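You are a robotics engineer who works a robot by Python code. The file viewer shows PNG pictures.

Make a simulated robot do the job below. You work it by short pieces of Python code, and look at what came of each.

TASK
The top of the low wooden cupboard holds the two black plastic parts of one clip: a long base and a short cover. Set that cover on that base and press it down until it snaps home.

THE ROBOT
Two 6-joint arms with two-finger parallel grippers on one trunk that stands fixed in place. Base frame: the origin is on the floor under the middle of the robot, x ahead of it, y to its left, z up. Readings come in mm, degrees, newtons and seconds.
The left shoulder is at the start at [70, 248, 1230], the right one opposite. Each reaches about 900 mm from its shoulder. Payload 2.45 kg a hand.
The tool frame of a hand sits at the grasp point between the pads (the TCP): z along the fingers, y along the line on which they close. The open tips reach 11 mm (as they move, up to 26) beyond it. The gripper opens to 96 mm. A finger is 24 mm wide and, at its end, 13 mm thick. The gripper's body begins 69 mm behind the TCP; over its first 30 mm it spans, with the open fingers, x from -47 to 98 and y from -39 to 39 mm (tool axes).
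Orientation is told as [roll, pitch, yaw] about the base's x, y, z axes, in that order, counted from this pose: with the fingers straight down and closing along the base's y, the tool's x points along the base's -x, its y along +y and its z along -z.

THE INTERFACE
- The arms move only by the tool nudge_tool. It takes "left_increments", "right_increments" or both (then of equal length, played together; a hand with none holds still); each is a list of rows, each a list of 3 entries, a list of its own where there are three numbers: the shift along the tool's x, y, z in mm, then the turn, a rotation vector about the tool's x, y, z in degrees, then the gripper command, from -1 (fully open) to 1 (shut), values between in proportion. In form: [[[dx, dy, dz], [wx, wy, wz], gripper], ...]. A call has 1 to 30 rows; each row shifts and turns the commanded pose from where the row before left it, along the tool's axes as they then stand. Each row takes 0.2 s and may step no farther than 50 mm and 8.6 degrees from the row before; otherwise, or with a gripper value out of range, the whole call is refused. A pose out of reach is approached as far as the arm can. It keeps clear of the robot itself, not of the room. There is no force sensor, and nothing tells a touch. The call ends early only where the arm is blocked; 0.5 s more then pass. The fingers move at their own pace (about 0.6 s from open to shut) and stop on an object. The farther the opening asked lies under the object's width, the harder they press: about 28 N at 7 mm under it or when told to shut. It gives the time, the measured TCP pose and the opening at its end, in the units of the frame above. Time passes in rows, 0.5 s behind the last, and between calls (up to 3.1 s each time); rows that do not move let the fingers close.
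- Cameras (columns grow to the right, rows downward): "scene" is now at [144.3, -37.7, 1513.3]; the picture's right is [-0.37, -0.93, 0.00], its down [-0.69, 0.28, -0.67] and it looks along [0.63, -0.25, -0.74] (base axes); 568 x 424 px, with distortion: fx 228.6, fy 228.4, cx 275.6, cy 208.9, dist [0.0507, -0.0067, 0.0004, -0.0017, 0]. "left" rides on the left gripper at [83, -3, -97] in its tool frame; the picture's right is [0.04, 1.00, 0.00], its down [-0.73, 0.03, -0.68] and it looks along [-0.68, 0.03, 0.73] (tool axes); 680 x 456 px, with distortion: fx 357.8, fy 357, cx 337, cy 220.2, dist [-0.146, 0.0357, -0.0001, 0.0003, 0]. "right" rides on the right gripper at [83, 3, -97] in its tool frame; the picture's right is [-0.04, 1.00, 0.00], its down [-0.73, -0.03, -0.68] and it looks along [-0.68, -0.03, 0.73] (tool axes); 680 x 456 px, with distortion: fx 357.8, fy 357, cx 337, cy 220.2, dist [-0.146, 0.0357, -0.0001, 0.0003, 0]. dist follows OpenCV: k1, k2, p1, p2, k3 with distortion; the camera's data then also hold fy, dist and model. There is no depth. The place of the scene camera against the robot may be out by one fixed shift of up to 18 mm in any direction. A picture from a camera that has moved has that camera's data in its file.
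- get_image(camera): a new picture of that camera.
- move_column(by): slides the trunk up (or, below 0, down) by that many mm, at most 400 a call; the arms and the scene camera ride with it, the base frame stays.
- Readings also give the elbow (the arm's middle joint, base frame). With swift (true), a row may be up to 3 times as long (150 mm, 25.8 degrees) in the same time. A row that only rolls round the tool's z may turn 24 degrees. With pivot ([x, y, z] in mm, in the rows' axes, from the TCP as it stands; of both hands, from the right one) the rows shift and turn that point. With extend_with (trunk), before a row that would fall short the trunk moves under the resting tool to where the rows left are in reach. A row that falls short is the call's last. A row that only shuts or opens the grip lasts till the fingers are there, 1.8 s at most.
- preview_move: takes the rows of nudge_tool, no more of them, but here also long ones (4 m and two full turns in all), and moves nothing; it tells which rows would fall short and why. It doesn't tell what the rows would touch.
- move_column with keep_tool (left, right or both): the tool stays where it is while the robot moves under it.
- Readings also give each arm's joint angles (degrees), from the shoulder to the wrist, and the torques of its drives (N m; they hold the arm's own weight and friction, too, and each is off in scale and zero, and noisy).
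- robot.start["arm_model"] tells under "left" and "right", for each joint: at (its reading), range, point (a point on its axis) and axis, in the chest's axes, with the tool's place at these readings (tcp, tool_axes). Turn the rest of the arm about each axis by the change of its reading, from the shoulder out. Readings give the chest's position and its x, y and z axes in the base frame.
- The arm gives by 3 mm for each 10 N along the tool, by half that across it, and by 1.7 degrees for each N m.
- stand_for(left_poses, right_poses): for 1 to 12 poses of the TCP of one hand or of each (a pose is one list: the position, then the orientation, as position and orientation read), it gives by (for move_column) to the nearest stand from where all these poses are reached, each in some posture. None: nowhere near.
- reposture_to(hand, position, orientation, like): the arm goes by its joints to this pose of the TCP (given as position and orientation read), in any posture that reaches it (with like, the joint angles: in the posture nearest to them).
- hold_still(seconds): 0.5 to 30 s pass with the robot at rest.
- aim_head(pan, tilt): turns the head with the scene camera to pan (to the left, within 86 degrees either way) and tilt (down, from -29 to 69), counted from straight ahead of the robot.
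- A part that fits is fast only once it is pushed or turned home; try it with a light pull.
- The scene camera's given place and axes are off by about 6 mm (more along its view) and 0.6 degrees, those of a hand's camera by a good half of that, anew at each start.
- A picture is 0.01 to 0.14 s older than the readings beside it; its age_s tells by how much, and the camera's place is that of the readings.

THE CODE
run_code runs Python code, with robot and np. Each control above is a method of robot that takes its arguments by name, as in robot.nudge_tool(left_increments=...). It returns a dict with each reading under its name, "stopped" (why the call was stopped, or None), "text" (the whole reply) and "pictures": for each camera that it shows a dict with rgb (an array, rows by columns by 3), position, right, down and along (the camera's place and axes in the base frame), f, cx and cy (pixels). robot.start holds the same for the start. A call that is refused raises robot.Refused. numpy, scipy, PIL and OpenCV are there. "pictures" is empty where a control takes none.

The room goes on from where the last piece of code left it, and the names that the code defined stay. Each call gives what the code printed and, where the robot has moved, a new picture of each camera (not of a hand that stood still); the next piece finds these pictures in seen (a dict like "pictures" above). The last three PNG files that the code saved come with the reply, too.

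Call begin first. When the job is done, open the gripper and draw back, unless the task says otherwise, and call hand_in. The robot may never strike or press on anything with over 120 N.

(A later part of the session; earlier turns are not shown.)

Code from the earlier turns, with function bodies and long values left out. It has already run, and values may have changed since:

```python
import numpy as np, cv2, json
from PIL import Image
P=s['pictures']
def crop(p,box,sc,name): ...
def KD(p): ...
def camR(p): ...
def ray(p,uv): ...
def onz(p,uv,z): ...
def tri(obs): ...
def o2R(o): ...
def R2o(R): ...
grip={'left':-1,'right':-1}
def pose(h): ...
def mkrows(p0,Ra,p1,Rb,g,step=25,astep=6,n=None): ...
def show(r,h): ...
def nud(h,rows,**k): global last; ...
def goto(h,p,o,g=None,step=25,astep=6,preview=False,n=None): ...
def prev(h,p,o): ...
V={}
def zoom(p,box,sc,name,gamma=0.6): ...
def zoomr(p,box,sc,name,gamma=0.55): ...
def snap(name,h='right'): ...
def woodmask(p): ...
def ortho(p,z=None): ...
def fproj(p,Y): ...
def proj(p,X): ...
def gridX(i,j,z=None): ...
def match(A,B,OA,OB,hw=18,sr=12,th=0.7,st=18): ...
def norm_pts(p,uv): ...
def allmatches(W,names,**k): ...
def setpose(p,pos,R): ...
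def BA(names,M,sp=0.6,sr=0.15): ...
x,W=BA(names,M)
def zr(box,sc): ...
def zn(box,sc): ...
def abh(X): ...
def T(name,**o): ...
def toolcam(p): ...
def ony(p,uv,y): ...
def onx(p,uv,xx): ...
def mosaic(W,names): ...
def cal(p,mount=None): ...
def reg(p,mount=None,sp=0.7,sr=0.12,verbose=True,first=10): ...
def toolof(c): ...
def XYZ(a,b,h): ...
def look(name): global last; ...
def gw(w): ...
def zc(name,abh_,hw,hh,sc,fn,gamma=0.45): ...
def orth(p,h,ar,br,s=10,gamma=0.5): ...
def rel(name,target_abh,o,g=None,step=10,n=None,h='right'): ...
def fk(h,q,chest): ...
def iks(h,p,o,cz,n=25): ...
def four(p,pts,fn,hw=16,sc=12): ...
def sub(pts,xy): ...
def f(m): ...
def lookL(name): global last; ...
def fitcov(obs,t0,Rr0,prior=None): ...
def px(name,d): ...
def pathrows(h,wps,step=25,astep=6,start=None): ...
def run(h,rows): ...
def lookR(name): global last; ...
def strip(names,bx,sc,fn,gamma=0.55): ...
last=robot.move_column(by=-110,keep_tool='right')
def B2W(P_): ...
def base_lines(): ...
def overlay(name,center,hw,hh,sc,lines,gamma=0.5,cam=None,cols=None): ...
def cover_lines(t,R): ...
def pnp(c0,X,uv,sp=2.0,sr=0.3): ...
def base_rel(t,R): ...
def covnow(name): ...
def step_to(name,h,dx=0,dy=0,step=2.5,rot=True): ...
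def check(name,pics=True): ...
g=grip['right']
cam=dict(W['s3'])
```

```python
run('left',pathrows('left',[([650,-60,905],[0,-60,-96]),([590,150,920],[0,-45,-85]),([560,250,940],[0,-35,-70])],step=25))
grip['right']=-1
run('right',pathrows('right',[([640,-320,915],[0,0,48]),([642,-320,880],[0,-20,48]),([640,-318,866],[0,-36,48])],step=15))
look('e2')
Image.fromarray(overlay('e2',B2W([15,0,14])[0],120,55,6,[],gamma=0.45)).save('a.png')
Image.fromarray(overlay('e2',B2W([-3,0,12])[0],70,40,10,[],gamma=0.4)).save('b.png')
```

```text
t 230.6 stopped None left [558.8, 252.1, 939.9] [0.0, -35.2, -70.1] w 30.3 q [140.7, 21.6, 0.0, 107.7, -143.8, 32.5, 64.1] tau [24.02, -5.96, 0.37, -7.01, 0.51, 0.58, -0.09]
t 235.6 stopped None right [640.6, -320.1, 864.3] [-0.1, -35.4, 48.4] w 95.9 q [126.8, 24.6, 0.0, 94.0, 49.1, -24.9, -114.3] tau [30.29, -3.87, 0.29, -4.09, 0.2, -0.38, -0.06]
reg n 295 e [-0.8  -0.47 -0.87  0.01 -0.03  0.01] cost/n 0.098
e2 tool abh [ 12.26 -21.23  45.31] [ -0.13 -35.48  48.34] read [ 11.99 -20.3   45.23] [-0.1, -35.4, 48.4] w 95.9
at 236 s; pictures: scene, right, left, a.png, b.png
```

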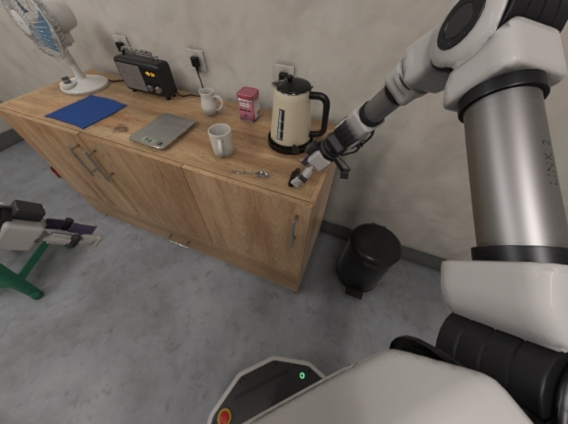

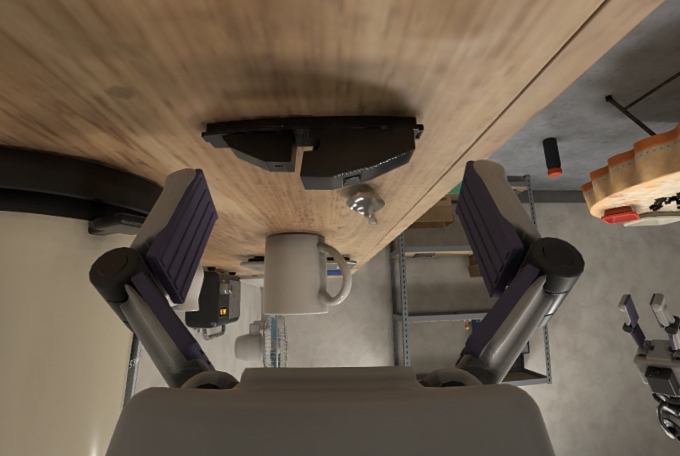

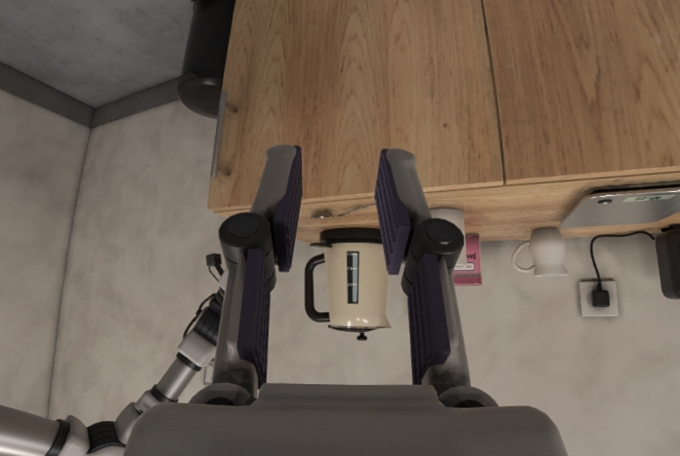

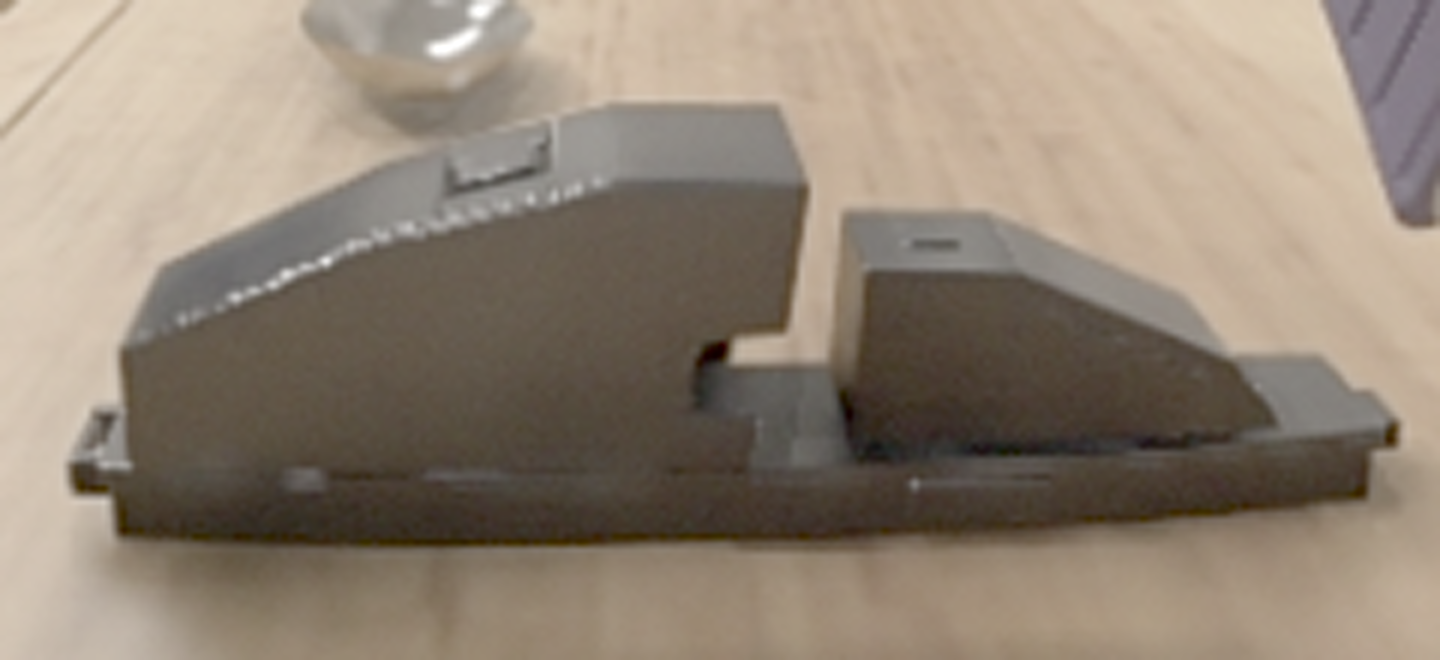

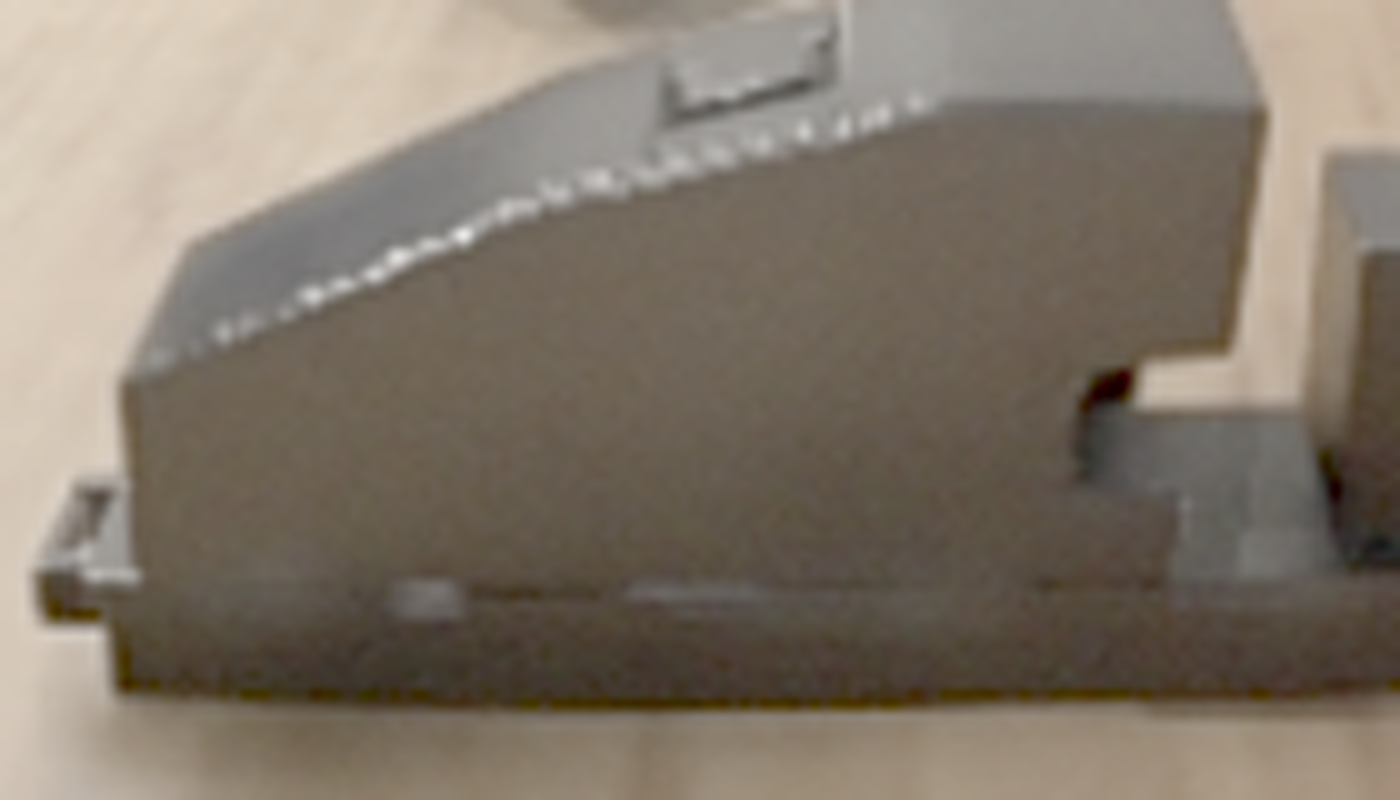

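```python
run('right',pathrows('right',[([630,-325,920],[0,-25,48]),([560,-340,980],[0,0,10]),([480,-440,1000],[0,0,0])],step=20))
nud('left',[[[0,0,0],[0,0,0],-1]]); grip['left']=-1
last=robot.move_column(by=1230.5-last['chest position'][2])
last=robot.aim_head(pan=-22,tilt=47.4)
last=robot.hold_still(seconds=2); print(last['text'])
S9=robot.get_image(camera='scene')['pictures']['scene']
ims=[cv2.resize(s_['rgb'][30:330,20:400],None,fx=2.4,fy=2.4,interpolation=cv2.INTER_CUBIC) for s_ in (P['scene'],S9)]
Image.fromarray(np.hstack(ims)).save('a.png')
```

```text
t 240.2 stopped None right [478.9, -439.9, 998.4] [0.3, -0.6, -0.1] w 95.9 q [158.6, 38.0, 0.0, 107.4, -43.9, -54.6, 13.0] tau [19.94, -8.51, 0.16, -4.74, 0.02, -0.1, -0.15]
t 242.0 stopped None left [560.1, 248.9, 940.0] [0.2, -35.2, -70.2] w 96.1 q [140.6, 21.4, 0.0, 107.4, -143.4, 32.6, 63.8] tau [23.31, -5.69, -0.71, -8.3, 0.54, 0.54, -0.14]
time_s: 247.2
left_position: [560.6, 249.2, 1069.2]
left_orientation: [0.2, -35.2, -70.2]
left_grip_width: 96.1
left_joint angles: [140.8, 21.4, 0.0, 107.5, -143.5, 32.6, 64.0]
left_joint torques: [23.3, -5.99, -0.54, -7.38, 0.34, 0.43, -0.01]
left_elbow: [317.7, 383.1, 1477.7]
right_position: [479.5, -440.0, 1128.9]
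right_orientation: [0.3, -0.4, -0.1]
right_grip_width: 95.9
right_joint angles: [158.9, 37.9, 0.0, 107.4, -43.8, -55.0, 12.9]
right_joint torques: [20.35, -8.3, 0.35, -4.64, 0.01, 0.01, -0.2]
right_elbow: [205.1, -477.9, 1493.6]
trunk travel left (down, up): [-715.0, 125.0]
chest position: [5.0, -1.0, 1229.3]
chest axes: [[1.0, 0.0, -0.0035], [0.0, 1.0, 0.0005], [0.0035, -0.0005, 1.0]]
head pan, tilt: [-22.0, 47.4]
at 247 s; pictures: scene, right, left, a.png
```

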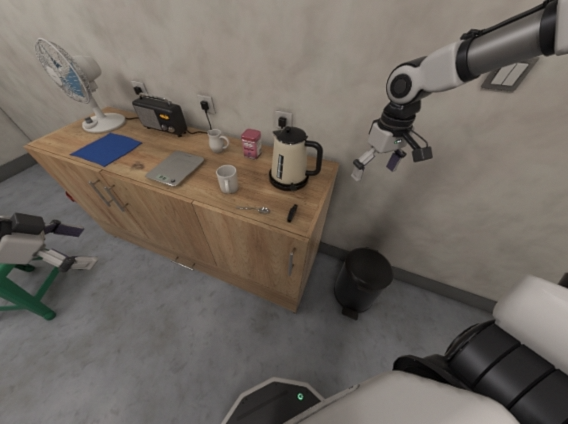

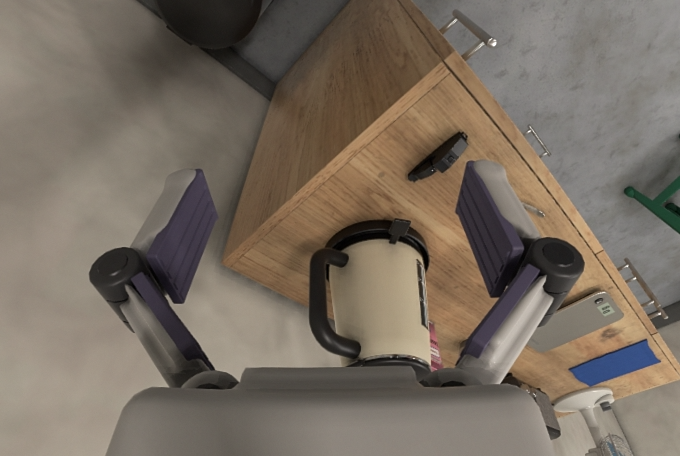

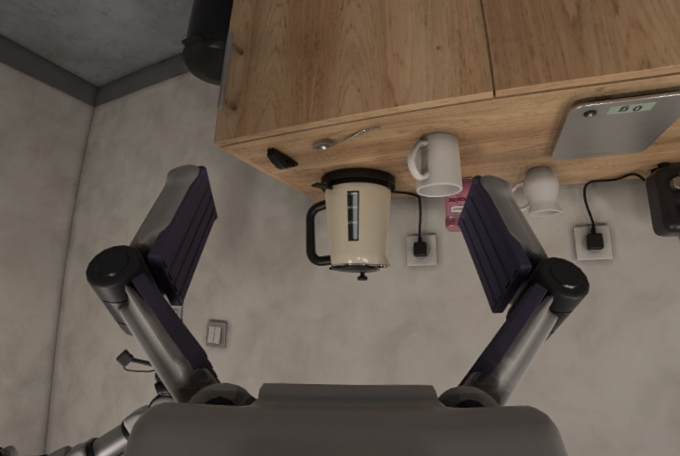

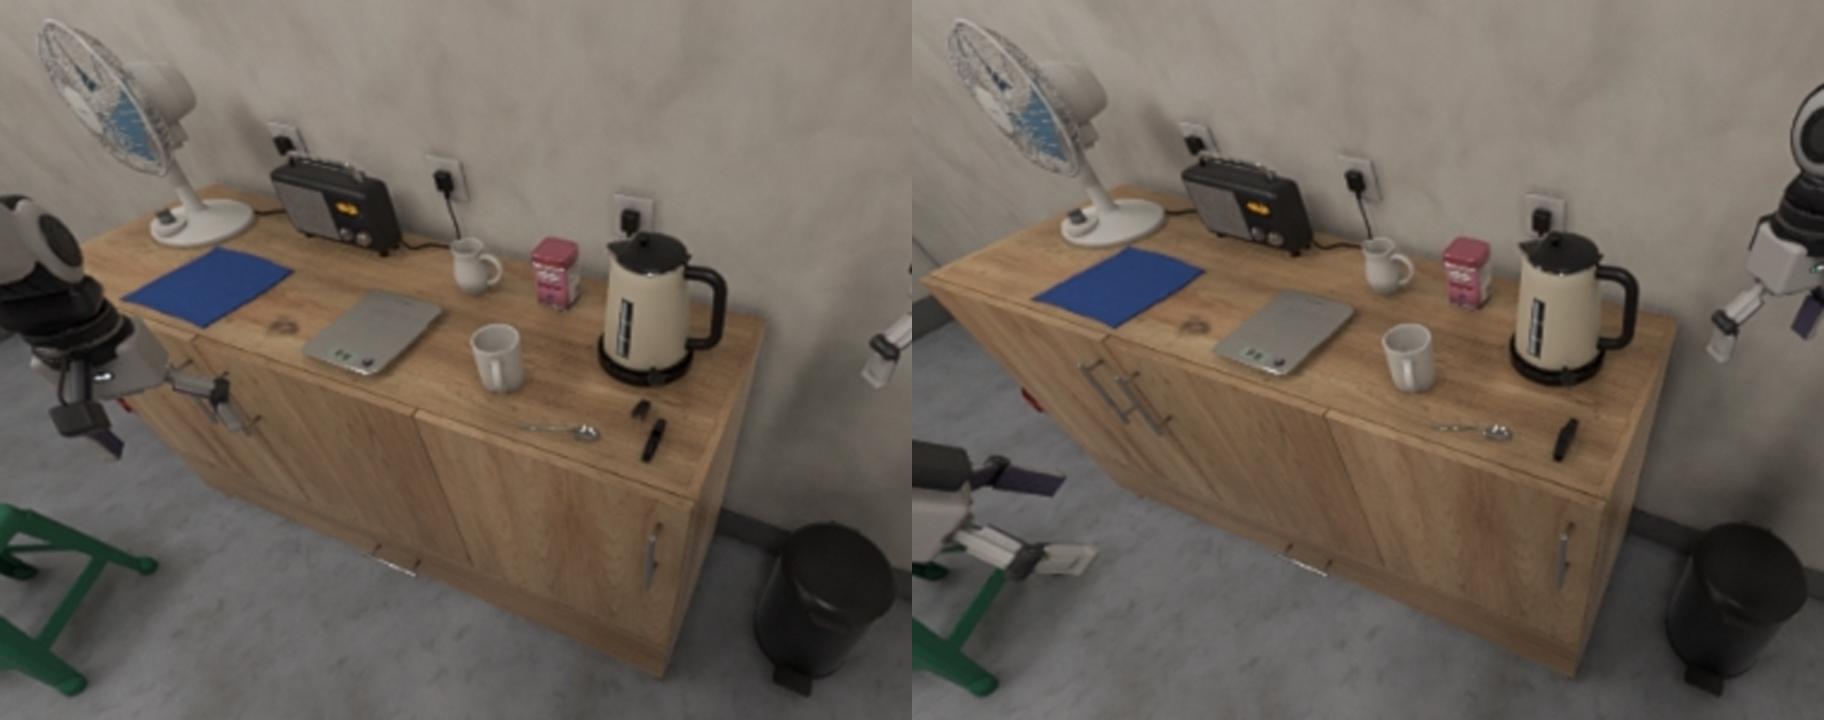

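Request:
hand_in()

```text
Handed in.
```

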